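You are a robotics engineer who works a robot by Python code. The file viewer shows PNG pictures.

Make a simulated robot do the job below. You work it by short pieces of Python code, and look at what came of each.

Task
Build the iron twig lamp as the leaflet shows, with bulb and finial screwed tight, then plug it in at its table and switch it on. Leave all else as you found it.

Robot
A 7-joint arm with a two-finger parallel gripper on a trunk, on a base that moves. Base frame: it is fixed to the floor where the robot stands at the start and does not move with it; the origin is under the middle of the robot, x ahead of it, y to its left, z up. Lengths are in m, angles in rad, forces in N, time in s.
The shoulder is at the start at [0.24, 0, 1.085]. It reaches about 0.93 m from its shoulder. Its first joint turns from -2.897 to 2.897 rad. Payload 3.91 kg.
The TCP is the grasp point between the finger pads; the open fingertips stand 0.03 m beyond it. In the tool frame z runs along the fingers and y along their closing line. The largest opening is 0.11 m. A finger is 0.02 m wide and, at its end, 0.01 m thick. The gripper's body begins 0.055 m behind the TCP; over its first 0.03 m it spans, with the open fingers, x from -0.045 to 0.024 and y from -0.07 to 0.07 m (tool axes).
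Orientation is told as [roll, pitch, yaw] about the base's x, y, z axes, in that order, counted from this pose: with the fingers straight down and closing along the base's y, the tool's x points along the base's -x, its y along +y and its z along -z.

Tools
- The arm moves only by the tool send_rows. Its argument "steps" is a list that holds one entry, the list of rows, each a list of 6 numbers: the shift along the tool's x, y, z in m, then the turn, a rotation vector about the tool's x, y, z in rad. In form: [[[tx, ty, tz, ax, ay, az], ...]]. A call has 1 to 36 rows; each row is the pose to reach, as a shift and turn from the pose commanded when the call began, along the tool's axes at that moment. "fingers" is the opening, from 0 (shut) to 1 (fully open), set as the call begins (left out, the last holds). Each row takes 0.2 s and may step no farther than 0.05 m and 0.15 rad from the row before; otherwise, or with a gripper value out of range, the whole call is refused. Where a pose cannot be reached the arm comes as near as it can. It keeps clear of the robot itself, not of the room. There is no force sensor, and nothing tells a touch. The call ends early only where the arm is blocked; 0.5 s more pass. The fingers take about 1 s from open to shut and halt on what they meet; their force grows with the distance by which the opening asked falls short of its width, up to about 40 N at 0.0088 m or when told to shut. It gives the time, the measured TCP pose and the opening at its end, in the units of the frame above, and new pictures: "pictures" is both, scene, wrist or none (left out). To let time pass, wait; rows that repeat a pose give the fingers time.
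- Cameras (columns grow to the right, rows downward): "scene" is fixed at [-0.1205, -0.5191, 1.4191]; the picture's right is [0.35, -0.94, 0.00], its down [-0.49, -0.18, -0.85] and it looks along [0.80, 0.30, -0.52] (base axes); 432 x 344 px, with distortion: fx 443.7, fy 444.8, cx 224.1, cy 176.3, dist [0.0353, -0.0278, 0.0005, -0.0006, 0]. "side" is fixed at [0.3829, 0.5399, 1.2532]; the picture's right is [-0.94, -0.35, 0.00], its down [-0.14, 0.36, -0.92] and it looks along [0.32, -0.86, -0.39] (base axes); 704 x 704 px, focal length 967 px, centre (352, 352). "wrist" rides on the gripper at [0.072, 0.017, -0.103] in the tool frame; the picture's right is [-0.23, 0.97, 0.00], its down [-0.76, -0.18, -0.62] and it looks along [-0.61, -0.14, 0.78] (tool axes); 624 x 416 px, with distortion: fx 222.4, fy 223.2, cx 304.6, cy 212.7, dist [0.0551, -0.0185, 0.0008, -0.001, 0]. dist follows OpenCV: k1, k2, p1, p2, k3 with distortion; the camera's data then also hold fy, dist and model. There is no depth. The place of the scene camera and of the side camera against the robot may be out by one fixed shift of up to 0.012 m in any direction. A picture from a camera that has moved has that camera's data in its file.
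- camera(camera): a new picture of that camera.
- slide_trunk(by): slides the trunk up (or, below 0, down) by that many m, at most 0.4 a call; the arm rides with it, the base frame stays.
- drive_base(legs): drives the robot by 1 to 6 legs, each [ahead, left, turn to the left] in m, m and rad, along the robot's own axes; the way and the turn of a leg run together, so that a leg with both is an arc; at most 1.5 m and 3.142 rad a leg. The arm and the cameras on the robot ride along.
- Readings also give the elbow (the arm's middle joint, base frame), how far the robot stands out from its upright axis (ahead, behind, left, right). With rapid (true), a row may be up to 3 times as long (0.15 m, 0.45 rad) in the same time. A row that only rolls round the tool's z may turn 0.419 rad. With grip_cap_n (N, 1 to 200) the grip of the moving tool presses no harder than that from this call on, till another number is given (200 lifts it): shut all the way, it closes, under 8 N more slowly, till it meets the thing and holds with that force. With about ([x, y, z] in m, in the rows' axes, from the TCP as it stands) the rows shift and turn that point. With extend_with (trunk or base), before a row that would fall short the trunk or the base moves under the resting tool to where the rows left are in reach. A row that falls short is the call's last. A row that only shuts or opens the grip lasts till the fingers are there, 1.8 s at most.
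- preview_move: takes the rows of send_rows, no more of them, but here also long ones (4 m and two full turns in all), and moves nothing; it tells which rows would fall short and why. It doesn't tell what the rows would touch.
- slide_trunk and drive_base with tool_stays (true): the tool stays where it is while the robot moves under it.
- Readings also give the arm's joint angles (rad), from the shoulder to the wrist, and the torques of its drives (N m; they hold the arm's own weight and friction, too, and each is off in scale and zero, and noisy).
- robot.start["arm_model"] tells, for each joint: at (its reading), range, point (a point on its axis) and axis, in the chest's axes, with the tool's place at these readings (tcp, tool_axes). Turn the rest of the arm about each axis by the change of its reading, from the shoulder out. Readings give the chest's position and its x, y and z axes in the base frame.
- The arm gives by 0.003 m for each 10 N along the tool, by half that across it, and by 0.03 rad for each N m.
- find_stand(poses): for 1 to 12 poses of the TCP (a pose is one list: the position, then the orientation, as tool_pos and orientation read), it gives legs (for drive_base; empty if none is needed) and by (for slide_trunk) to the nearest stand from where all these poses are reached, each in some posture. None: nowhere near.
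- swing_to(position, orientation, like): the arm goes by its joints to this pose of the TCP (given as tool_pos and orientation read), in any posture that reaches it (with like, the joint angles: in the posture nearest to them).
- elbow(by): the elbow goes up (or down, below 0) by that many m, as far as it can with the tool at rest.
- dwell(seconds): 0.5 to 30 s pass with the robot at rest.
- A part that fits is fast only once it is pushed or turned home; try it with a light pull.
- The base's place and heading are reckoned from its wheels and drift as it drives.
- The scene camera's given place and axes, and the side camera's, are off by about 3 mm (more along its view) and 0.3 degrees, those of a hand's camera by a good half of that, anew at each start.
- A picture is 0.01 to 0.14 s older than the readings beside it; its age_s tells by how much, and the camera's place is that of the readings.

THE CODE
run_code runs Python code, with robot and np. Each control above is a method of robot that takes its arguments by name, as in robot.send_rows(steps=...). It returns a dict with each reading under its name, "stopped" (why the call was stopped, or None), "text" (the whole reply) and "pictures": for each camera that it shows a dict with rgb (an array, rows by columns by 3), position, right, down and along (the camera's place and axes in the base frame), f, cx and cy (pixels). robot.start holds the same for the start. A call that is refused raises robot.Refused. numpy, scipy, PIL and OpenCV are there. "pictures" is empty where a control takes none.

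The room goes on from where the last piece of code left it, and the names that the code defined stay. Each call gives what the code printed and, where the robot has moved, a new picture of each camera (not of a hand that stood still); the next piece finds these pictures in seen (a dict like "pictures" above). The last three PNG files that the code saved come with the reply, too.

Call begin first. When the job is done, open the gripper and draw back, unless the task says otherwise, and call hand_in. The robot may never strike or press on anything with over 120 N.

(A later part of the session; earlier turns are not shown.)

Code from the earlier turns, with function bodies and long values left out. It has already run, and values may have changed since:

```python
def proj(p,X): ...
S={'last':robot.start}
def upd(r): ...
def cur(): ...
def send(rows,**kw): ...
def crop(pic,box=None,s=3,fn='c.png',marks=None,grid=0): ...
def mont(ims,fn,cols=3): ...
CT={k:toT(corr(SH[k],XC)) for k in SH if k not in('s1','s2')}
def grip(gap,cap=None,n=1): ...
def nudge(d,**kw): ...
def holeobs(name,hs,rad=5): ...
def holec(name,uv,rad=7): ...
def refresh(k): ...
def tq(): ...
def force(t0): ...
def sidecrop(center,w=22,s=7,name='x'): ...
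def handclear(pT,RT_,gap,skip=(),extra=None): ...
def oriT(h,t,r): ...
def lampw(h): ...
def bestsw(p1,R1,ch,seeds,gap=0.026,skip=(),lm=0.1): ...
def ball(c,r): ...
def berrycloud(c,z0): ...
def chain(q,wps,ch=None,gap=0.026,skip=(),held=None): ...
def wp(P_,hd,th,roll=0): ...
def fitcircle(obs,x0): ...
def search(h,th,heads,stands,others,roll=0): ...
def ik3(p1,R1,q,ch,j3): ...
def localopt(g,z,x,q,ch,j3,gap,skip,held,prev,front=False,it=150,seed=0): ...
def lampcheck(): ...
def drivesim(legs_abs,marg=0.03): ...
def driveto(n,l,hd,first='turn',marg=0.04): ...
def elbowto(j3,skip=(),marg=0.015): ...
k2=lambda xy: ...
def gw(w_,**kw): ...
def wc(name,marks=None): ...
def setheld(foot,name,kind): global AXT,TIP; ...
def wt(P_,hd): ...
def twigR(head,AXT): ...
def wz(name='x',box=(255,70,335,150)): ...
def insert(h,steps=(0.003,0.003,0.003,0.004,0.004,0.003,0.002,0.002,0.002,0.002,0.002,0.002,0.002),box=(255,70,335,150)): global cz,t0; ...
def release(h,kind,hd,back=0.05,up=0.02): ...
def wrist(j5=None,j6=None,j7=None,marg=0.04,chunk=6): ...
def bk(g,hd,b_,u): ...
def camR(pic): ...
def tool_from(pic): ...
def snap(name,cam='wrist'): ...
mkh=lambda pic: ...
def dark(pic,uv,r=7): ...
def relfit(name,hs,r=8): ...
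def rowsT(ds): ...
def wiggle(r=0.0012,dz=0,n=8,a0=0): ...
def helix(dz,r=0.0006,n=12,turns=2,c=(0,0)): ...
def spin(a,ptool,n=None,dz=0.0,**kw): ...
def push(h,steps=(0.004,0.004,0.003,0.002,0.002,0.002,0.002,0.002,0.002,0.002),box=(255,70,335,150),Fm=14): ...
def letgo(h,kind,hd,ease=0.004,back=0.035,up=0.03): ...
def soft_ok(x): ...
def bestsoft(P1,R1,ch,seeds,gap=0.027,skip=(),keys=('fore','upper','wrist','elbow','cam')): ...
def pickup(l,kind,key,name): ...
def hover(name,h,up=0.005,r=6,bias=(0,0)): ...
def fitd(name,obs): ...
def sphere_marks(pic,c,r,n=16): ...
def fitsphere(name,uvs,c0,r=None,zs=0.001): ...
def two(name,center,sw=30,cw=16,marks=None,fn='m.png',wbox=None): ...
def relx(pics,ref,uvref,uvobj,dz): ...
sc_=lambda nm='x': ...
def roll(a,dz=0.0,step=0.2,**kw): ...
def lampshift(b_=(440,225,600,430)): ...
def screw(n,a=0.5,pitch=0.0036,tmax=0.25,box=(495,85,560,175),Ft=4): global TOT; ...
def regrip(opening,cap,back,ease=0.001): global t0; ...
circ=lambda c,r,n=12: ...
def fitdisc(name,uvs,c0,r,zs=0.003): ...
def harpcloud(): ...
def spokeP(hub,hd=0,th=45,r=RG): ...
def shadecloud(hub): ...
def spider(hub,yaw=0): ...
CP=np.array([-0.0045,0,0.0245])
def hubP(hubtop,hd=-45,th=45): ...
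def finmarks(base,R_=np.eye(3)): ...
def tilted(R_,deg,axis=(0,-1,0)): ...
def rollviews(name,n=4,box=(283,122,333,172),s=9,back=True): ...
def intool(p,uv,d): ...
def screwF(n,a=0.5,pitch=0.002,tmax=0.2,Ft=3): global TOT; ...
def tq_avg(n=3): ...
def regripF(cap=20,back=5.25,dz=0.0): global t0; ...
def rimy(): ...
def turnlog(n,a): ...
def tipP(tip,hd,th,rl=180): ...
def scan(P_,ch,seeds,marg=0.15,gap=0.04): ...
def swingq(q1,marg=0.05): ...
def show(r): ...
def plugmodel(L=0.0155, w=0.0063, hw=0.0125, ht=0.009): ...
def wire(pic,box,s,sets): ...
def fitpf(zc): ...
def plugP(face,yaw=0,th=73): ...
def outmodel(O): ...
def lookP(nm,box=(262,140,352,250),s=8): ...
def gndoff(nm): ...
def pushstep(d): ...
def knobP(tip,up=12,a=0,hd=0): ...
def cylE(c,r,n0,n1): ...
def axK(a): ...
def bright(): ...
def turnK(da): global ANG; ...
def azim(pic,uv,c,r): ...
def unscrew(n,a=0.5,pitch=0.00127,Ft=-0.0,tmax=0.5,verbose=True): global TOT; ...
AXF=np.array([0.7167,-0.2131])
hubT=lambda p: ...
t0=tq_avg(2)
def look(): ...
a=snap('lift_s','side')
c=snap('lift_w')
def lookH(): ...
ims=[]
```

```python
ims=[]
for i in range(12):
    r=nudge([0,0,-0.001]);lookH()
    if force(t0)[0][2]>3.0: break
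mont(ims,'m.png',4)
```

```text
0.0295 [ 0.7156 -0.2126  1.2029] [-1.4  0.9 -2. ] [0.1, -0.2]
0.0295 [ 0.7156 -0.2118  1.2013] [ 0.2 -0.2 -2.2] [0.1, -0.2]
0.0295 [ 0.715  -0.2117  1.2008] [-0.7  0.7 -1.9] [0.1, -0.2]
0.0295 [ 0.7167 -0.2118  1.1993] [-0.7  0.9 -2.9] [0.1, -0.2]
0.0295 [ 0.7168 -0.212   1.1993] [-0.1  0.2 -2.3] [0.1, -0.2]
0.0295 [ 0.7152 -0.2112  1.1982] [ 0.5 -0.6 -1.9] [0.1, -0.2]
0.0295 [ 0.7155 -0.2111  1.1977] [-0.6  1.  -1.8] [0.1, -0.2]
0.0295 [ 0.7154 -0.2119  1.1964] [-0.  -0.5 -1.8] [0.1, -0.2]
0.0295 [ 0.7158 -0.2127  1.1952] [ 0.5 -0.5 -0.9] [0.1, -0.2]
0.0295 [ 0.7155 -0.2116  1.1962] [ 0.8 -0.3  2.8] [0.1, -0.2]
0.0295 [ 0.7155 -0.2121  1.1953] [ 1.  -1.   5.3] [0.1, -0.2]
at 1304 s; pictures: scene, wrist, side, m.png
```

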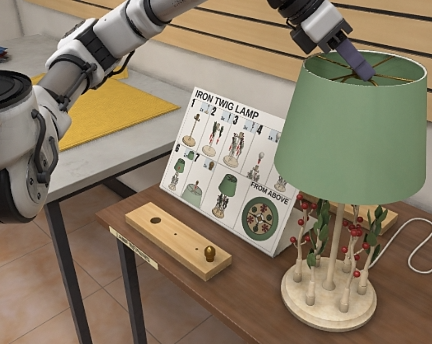

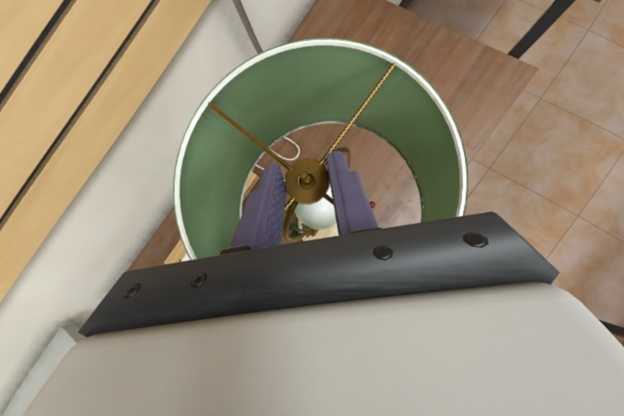

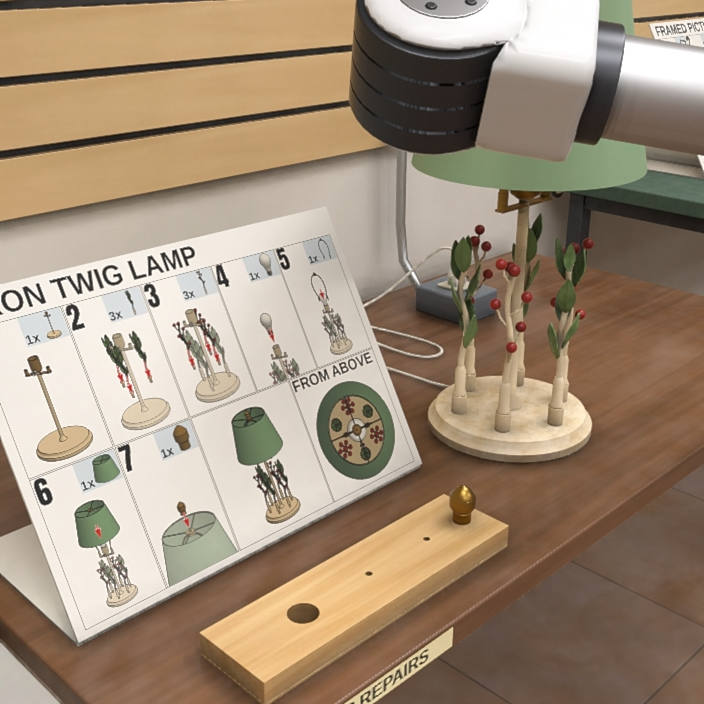

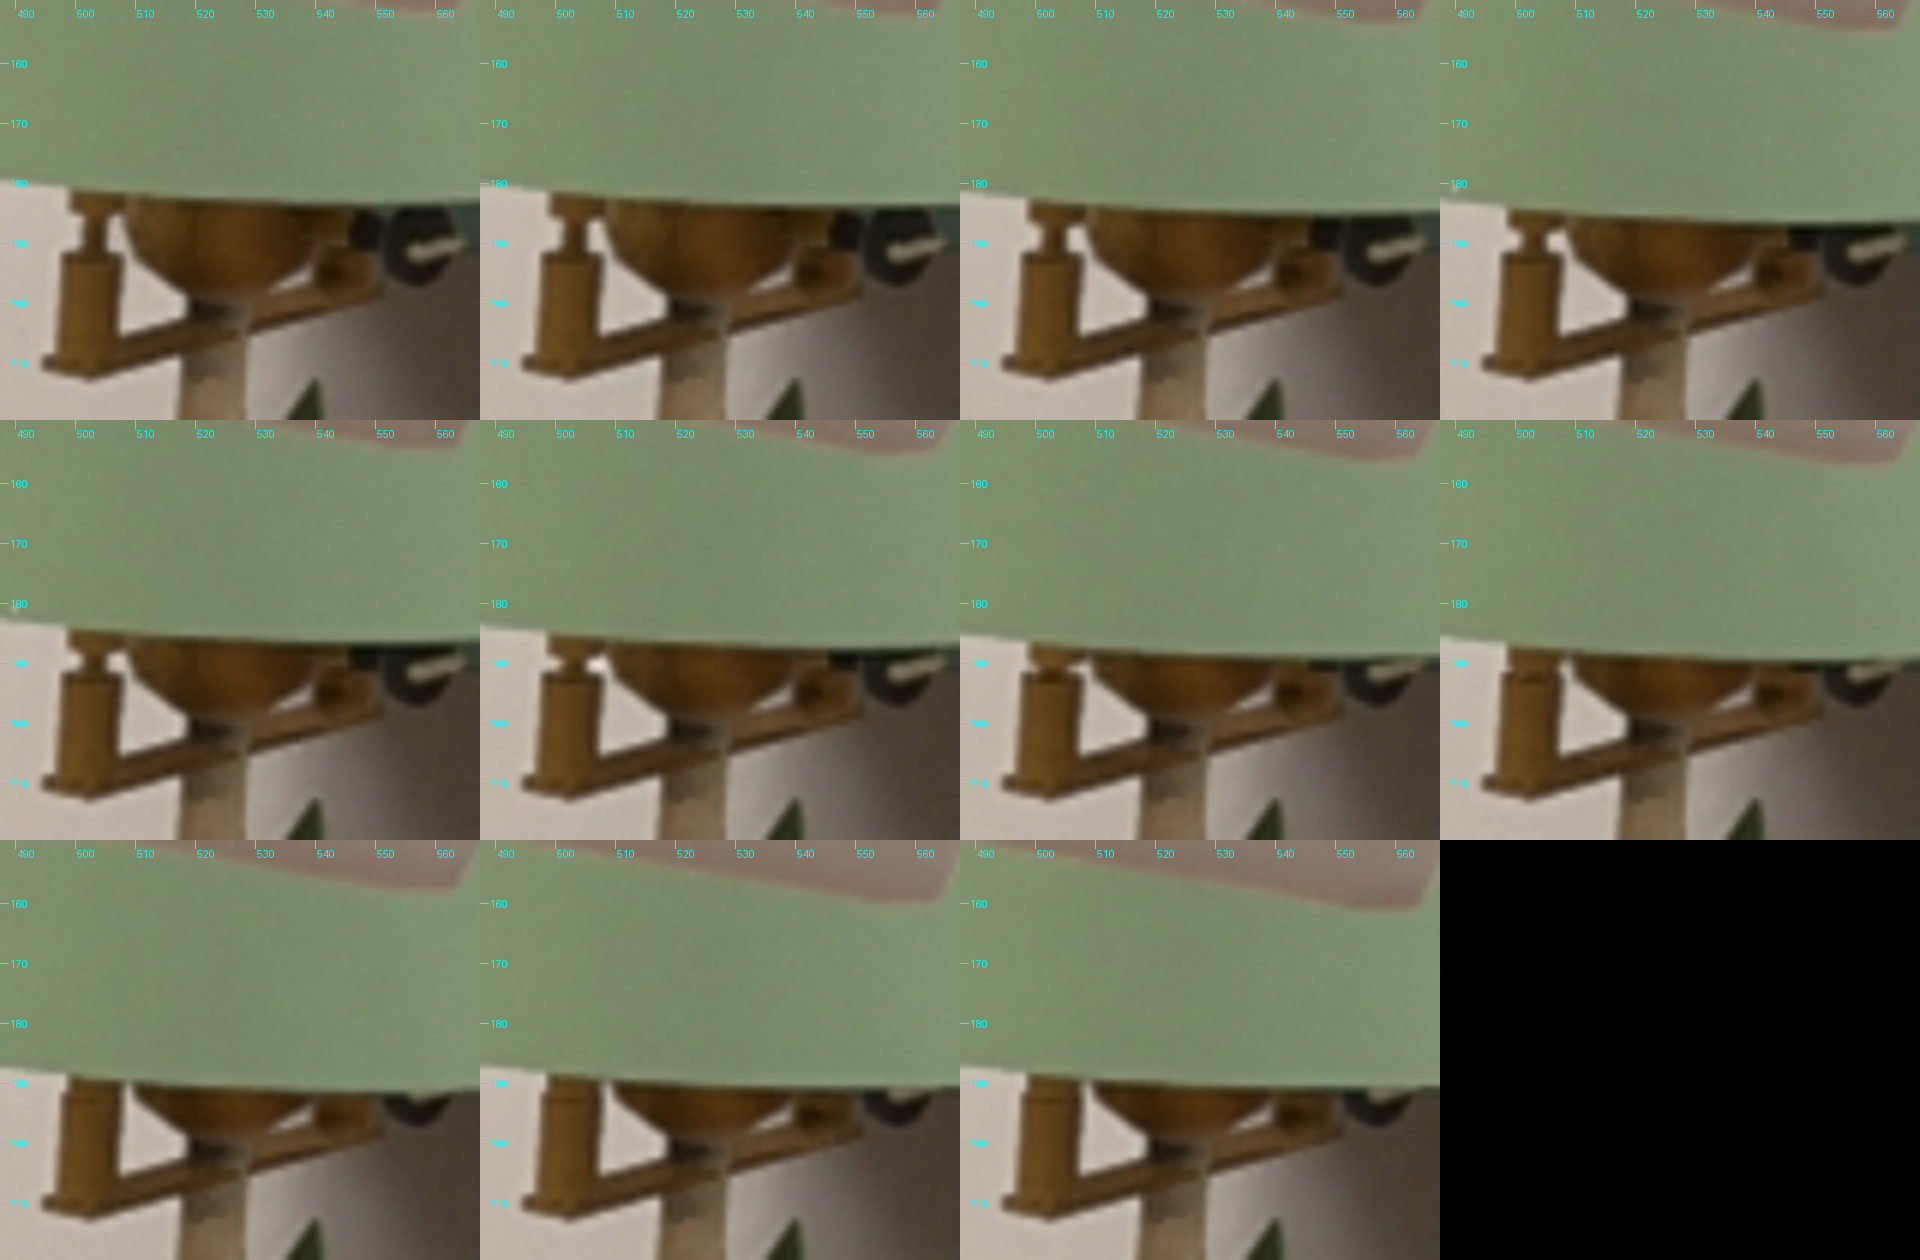

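```python
def twist(deg,dz,n=8):
    p,R=cur();zt=R.T@np.array([0,0,1.0])
    rows=[list(map(float,np.r_[zt*dz*(i+1)/n,zt*np.radians(deg)*(i+1)/n])) for i in range(n)]
    return send(rows,about=[float(x) for x in CP])
def lookT():
    a=snap('x','side');p=snap('x2');ims.append(crop(a,(488,165,568,215),6,None,None,10));ims.append(crop(p,(266,155,346,205),6,None,None,10));print(S['last']['finger_gap'],np.round(hubT(p),4),force(t0)[0],lampshift()[:2],S['last']['joint angles'][6])
ims=[]
nudge([0,0,0.0015]);lookT()
twist(15,0.0008,6);lookT()
twist(-24,0.0012);lookT()
twist(24,0.0012);lookT()
mont(ims,'m.png',4)
```

```text
0.0295 [ 0.7159 -0.2128  1.1946] [ 0.9 -0.3 -0.1] [0.1, -0.2] 2.634
0.0295 [ 0.715  -0.213   1.1956] [-3.6 -2.5 -0.1] [0.1, -0.2] 2.293
0.0296 [ 0.7162 -0.2123  1.199 ] [0.5 1.  1.5] [0.1, -0.2] 2.845
0.0295 [ 0.7169 -0.2117  1.1983] [-2.2 -0.4  0.7] [0.1, -0.2] 2.29
at 1310 s; pictures: scene, wrist, side, m.png
```

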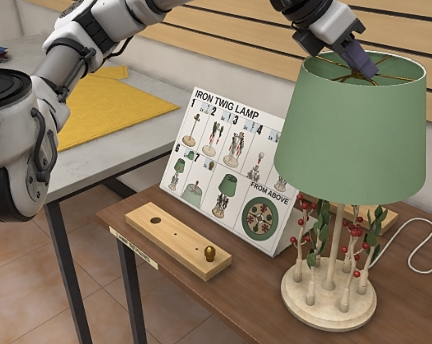

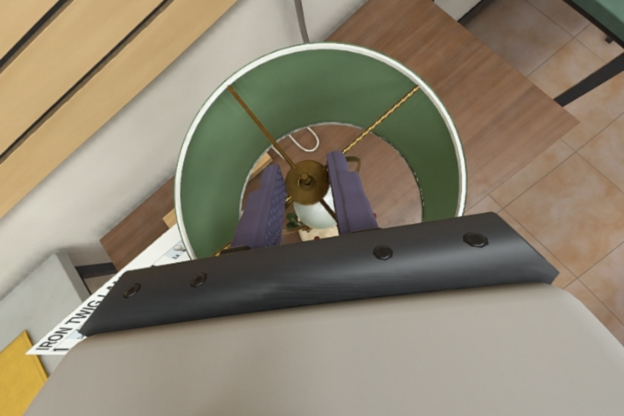

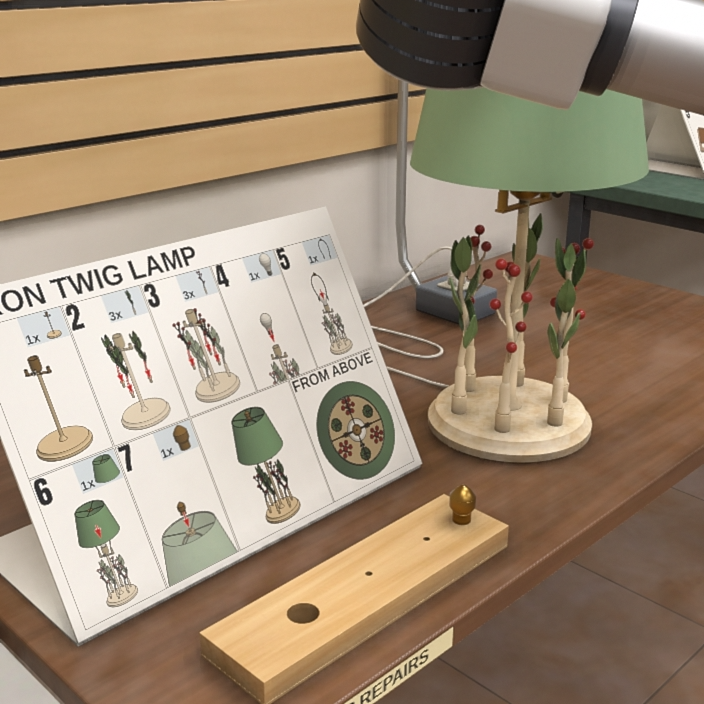

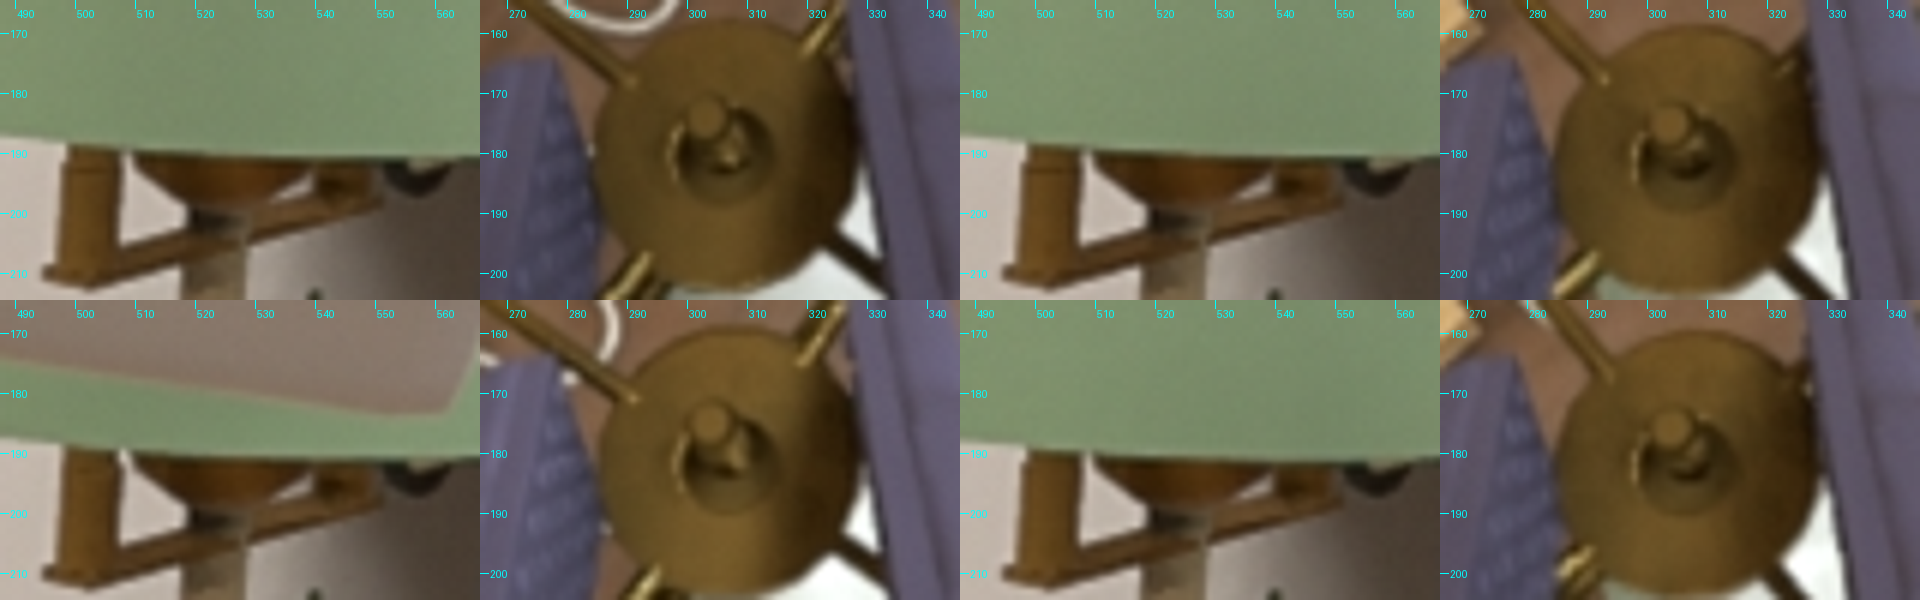

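```python
def rimy2(y0=150,y1=200):
    im=CT['x']['rgb'].astype(float);out=[]
    for x in(450,470,490,600,620):
        c=im[y0:y1,x-3:x+4].mean(1);g=c[:,1]-c[:,0]
        d=np.abs(np.diff(c,axis=0)).sum(1)*(g[:-1]>3);k=int(np.clip(np.argmax(d),1,len(d)-2));d=np.abs(np.diff(c,axis=0)).sum(1);w=d[k-1:k+2];out.append(round(y0+k+float((w*[-1,0,1]).sum()/w.sum()),1))
    return out
def lookT():
    a=snap('x','side');p=snap('x2');s_=snap('x3','scene');ims.append(crop(a,(488,170,538,215),6,None,None,10));ims.append(crop(p,(276,155,336,205),5.4,None,None,10));ims.append(crop(s_,(342,55,382,90),8,None,None,10));print(S['last']['finger_gap'],np.round(hubT(p),4),force(t0)[0],lampshift()[:2],S['last']['joint angles'][6],rimy2())
ims=[]
lookT()
twist(-18,0.0005);lookT()
twist(18,0.0005);lookT()
twist(-18,0.0005);lookT()
mont(ims,'m.png',6)
```

```text
0.0295 [ 0.7169 -0.2117  1.1983] [-2.2 -0.4  0.7] [0.1, -0.2] 2.29 [181.5, 185.2, 187.8, 187.8, 184.3]
0.0295 [ 0.7163 -0.2127  1.1976] [-0.4  0.5 -0.4] [0.1, -0.2] 2.705 [181.7, 185.4, 188.0, 188.8, 185.9]
0.0295 [ 0.7161 -0.2118  1.199 ] [-2.1  0.1  0.4] [0.1, -0.2] 2.286 [181.3, 185.0, 187.5, 188.2, 185.2]
0.0292 [ 0.716  -0.2111  1.1983] [ 1.   1.3 -0. ] [0.1, -0.2] 2.7 [179.5, 183.0, 185.4, 185.7, 182.6]
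at 1316 s; pictures: scene, wrist, side, m.png
```

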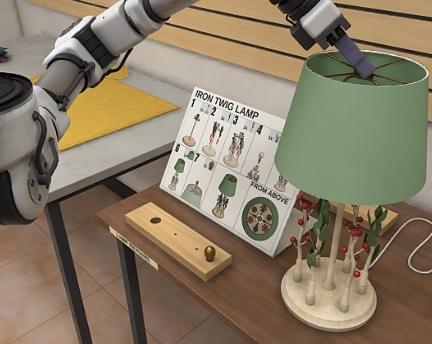

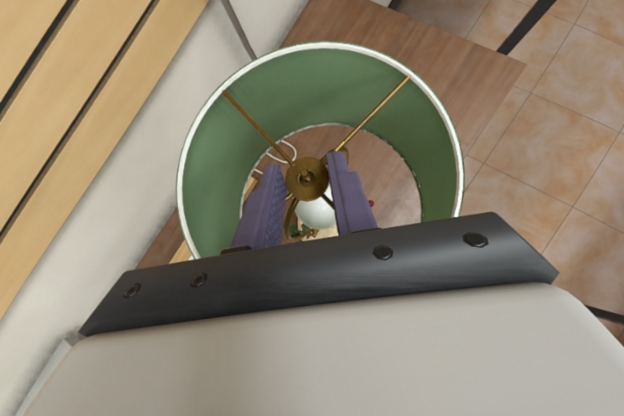

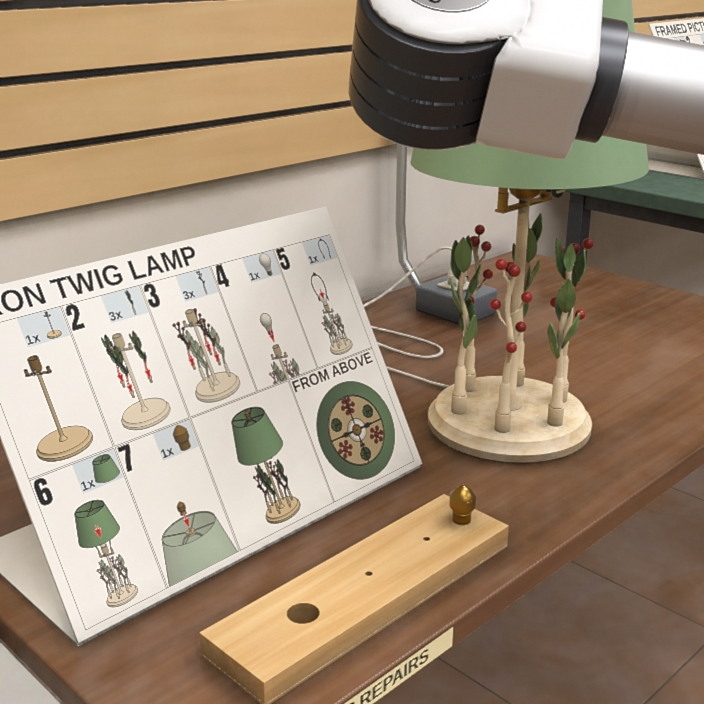

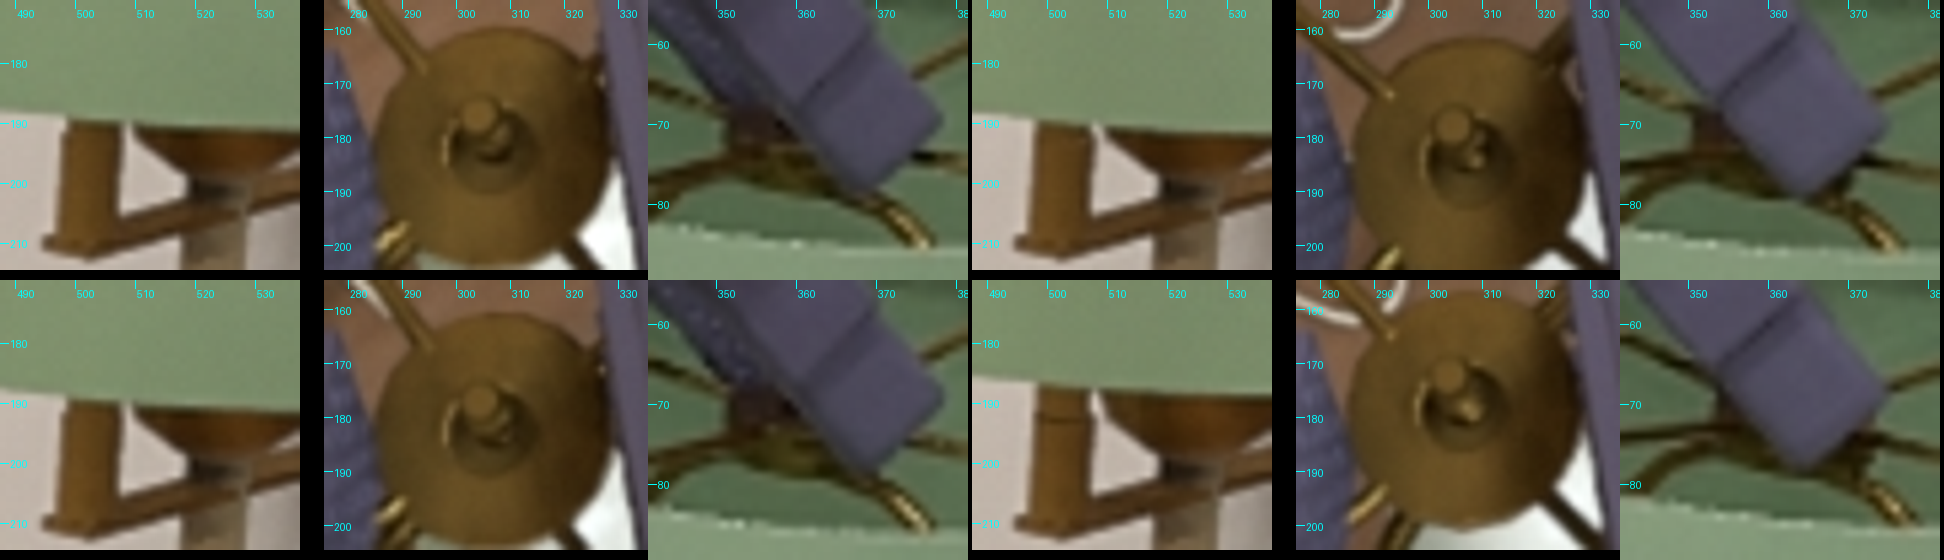

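```python
ims=[]
nudge([0,0,0.002]);lookT()
nudge([0,0,0.002]);lookT();A0=CT['x2']['rgb'].copy()
upd(robot.dwell(seconds=15));lookT()
mont(ims,'m.png',6)
s_=snap('x3','scene');p=snap('x2')
mont([crop(s_,(345,50,385,90),20,None,None,5),crop(p,(266,140,346,220),10,None,proj(p,spider(hubT(p)-[0,0,0.004],-0.06)),10)],'a.png',2)
```

```text
0.0289 [ 0.7145 -0.2117  1.2003] [-0.3  0.9 -1.3] [0.1, -0.2] 2.698 [179.4, 182.8, 185.1, 185.3, 182.2]
0.0271 [ 0.7147 -0.2121  1.2036] [-0.4 -0.4  2.6] [0.1, -0.2] 2.705 [180.0, 183.7, 186.2, 186.6, 183.0]
0.025 [ 0.7152 -0.2122  1.2035] [-0.2  0.1 -0.1] [0.1, -0.2] 2.705 [178.0, 182.4, 185.5, 185.4, 180.8]
at 1333 s; pictures: scene, wrist, side, m.png, a.png
```

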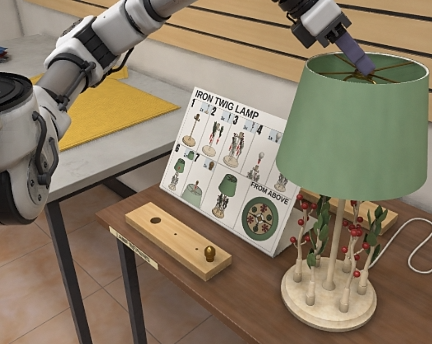

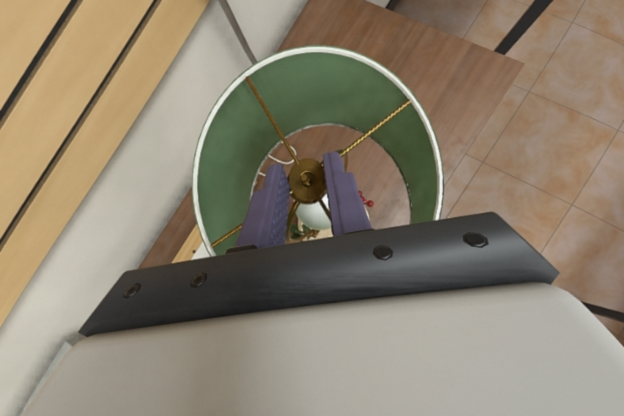

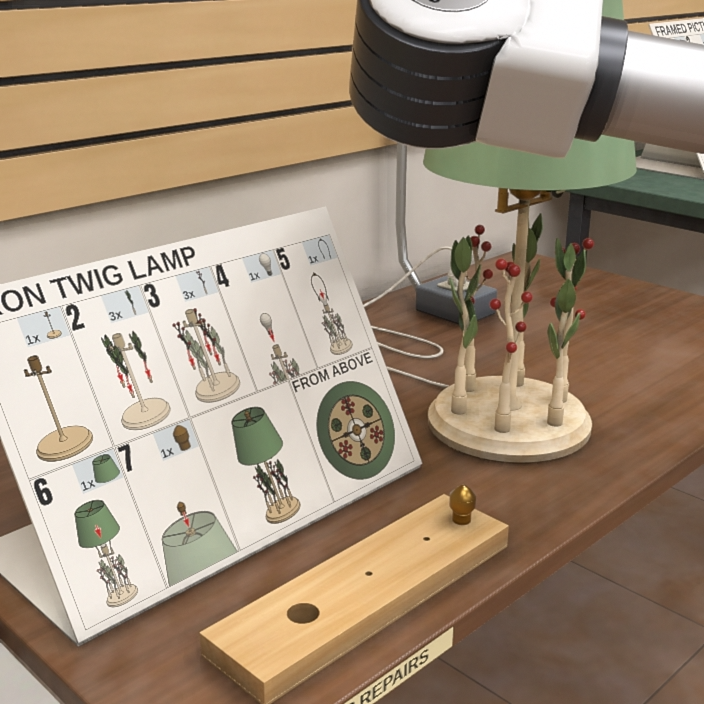

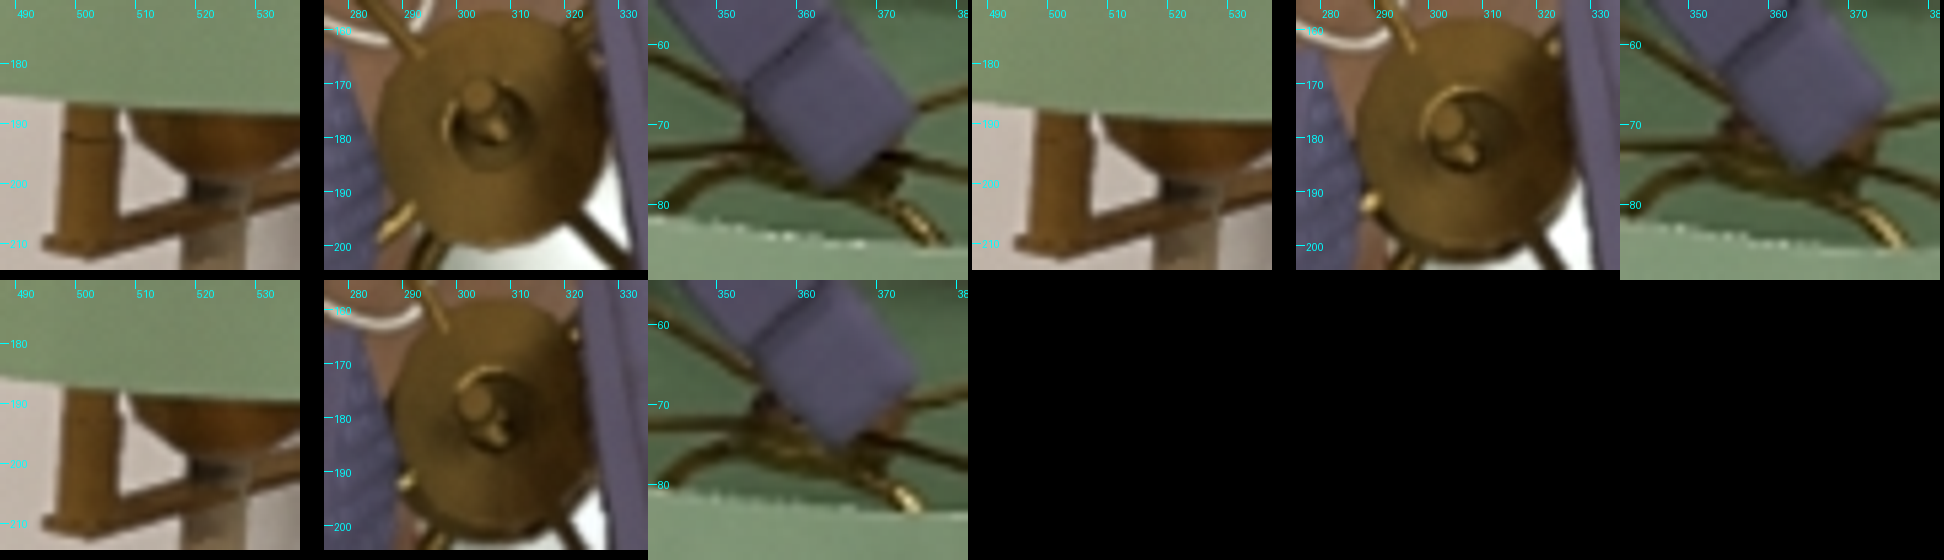

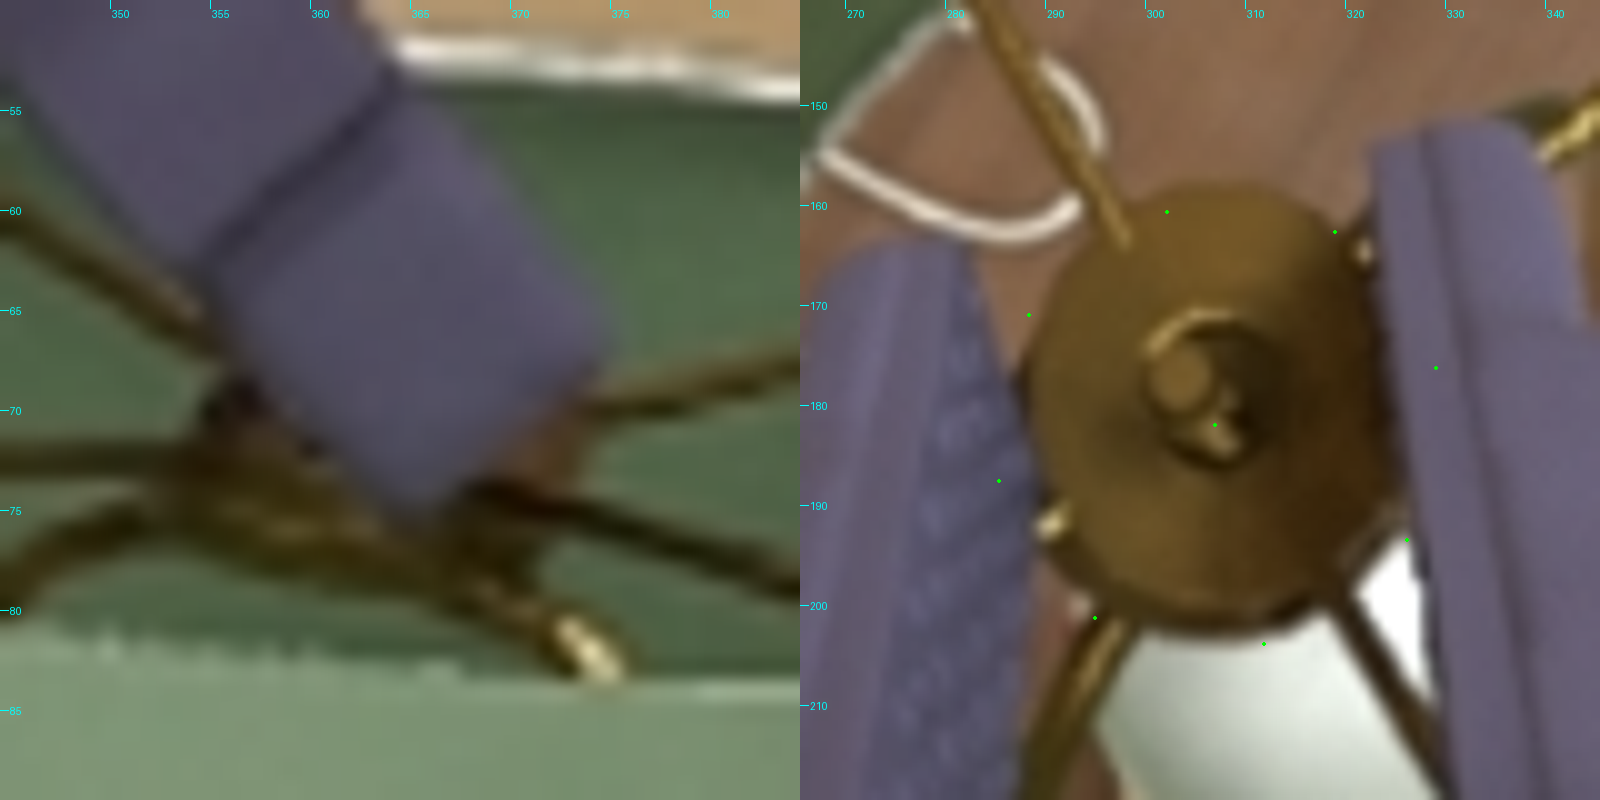

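```python
r=grip(0.04,n=3);print(r['finger_gap'])
upd(robot.dwell(seconds=2))
ims=[];lookT()
s_=snap('x3','scene');p=snap('x2')
mont([crop(s_,(272,30,432,210),4,None,None,10),crop(p,(165,20,485,260),3,None,None,10)],'a.png',2)
```

```text
0.0396
0.0396 [ 0.7152 -0.2122  1.2035] [-0.3 -0.2  0. ] [0.1, -0.2] 2.705 [179.4, 183.5, 186.4, 187.2, 183.4]
at 1336 s; pictures: scene, wrist, side, a.png
```

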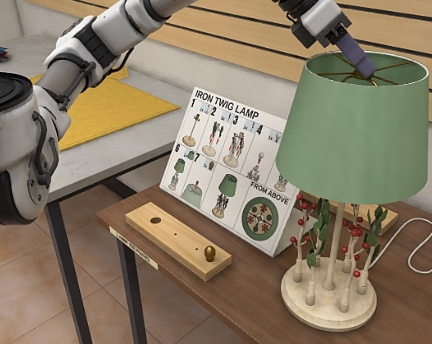

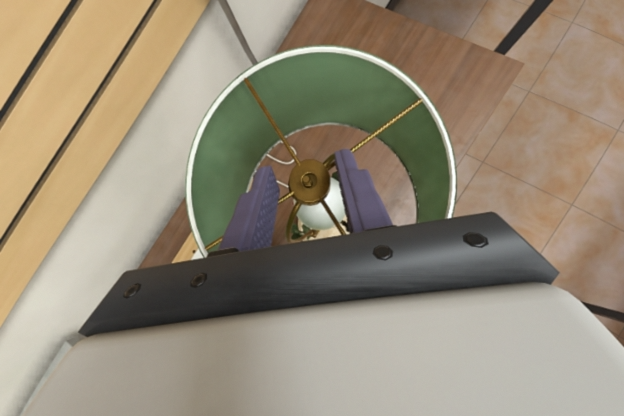

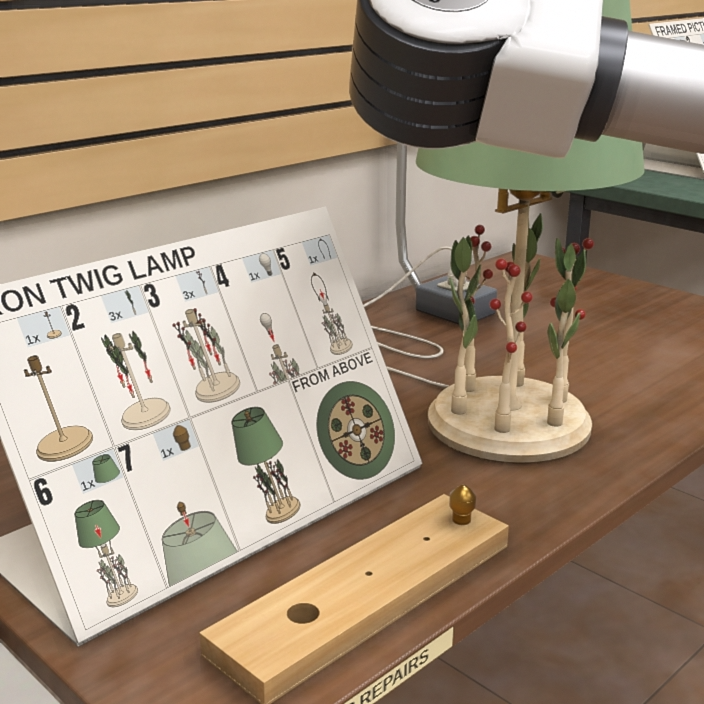

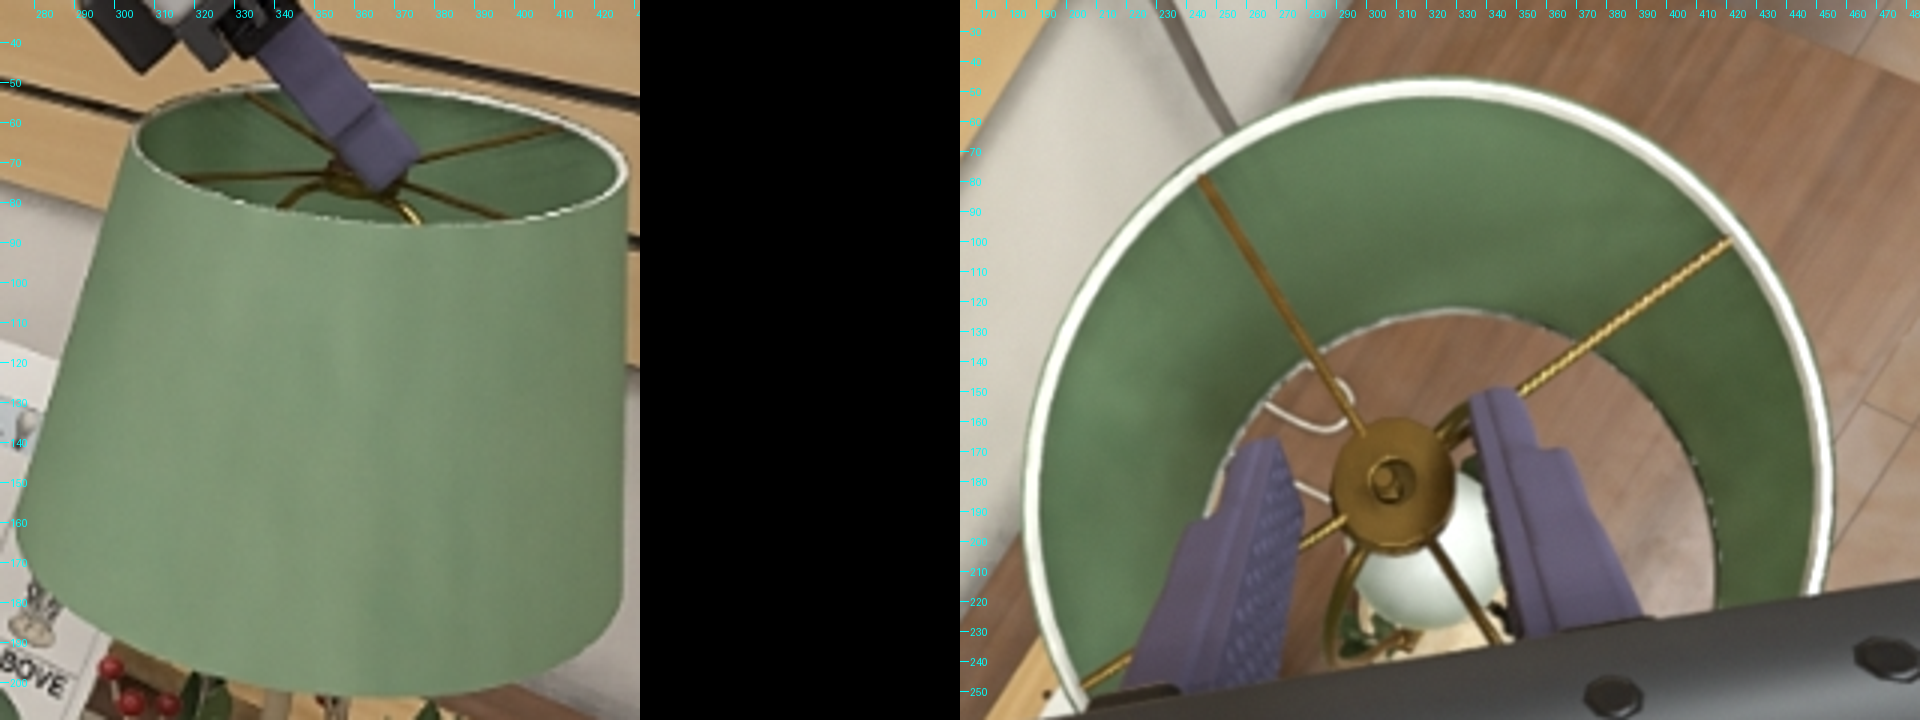

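```python
for i in range(3):
    upd(robot.dwell(seconds=5));snap('x','side');print(rimy2())
im=CT['x']['rgb'].astype(int)
def rimx(im,y=160):
    g=im[y-2:y+3].astype(float).mean(0);m=(g[:,1]-g[:,0]>8)&(g[:,1]>110);xs=np.where(m[380:680])[0]+380;return xs.min(),xs.max()
print(rimx(CT['x']['rgb']),rimx(CT['now_side']['rgb']))
names=['hb%d'%i for i in range(14)]
ims=[crop(CT[k],(150,10,490,270),1.15,None) for k in names]+[crop(snap('x2'),(150,10,490,270),1.15,None)]
for k in names: print(k,np.round(CT[k]['toolT'][0],3))
mont(ims,'m.png',5)
```

```text
[179.4, 183.5, 186.4, 187.2, 183.4]
[179.4, 183.5, 186.4, 187.2, 183.4]
[179.4, 183.5, 186.4, 187.2, 183.4]
(np.int64(421), np.int64(642)) (np.int64(413), np.int64(647))
hb0 [ 0.68  -0.568  0.951]
hb1 [ 0.695 -0.585  0.915]
hb2 [ 0.703 -0.593  0.901]
hb3 [ 0.704 -0.593  0.9  ]
hb4 [ 0.703 -0.593  0.916]
hb5 [ 0.703 -0.592  1.   ]
hb6 [ 0.69  -0.532  1.218]
hb7 [ 0.695 -0.351  1.41 ]
hb8 [ 0.704 -0.206  1.318]
hb9 [ 0.707 -0.205  1.247]
hb10 [ 0.706 -0.202  1.231]
hb11 [ 0.705 -0.202  1.219]
hb12 [ 0.707 -0.202  1.218]
hb13 [ 0.696 -0.192  1.26 ]
at 1351 s; pictures: scene, wrist, side, m.png
```

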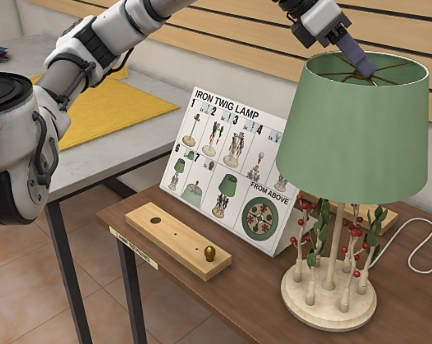

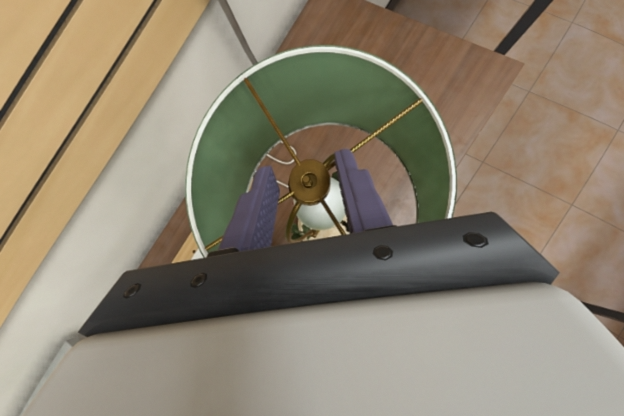

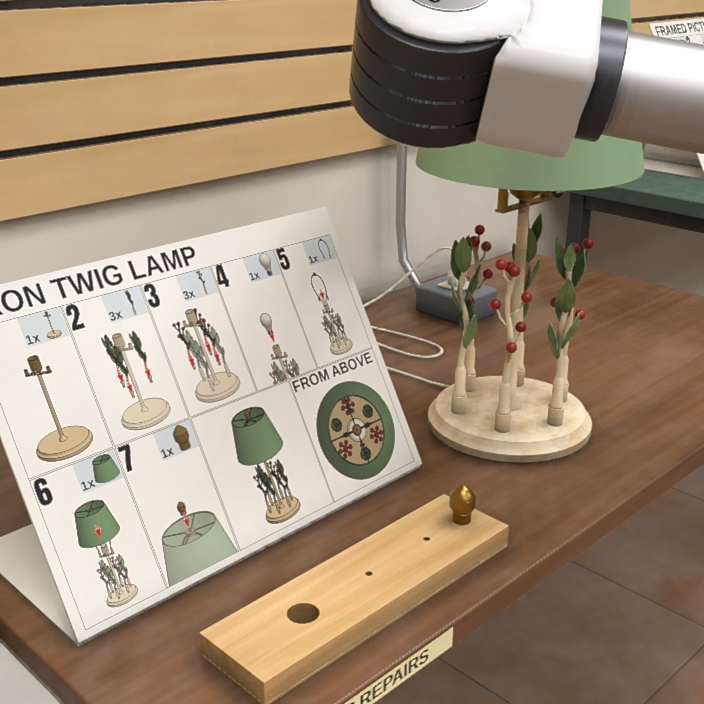

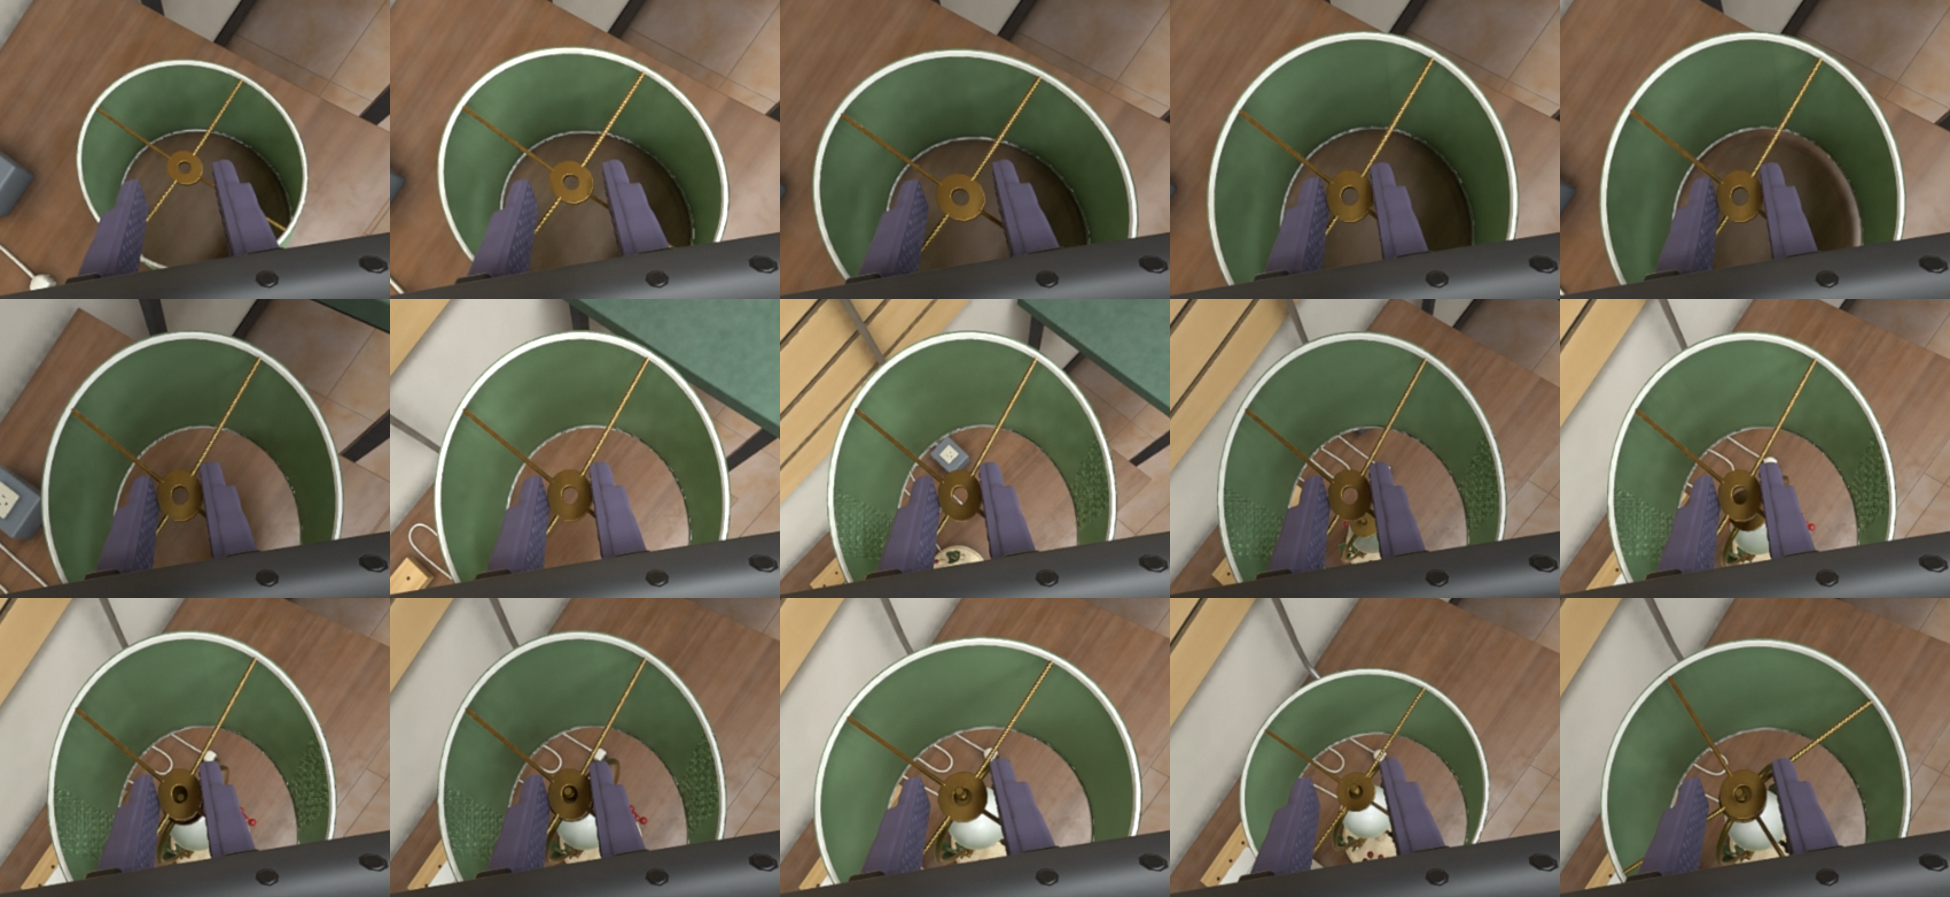

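```python
r=nudge([0,0,0.02],step=0.005);snap('x','side');print(rimx(CT['x']['rgb']),rimy2())
r=nudge([0,0,0.04],step=0.01);upd(robot.dwell(seconds=5));snap('x','side');print(rimx(CT['x']['rgb']),rimy2())
p=snap('ov0');hc=np.r_[AXF,1.1935]
mont([crop(p,(200,70,440,260),4,None,proj(p,circ(hc+[0,0,0.008],0.089,72)),10),crop(CT['hb13'],(200,70,440,260),4,None,None,10)],'m.png',2)
```

```text
(np.int64(421), np.int64(642)) [179.4, 183.5, 186.4, 187.2, 183.4]
(np.int64(420), np.int64(642)) [179.4, 183.5, 186.4, 187.2, 183.4]
at 1359 s; pictures: scene, wrist, side, m.png
```

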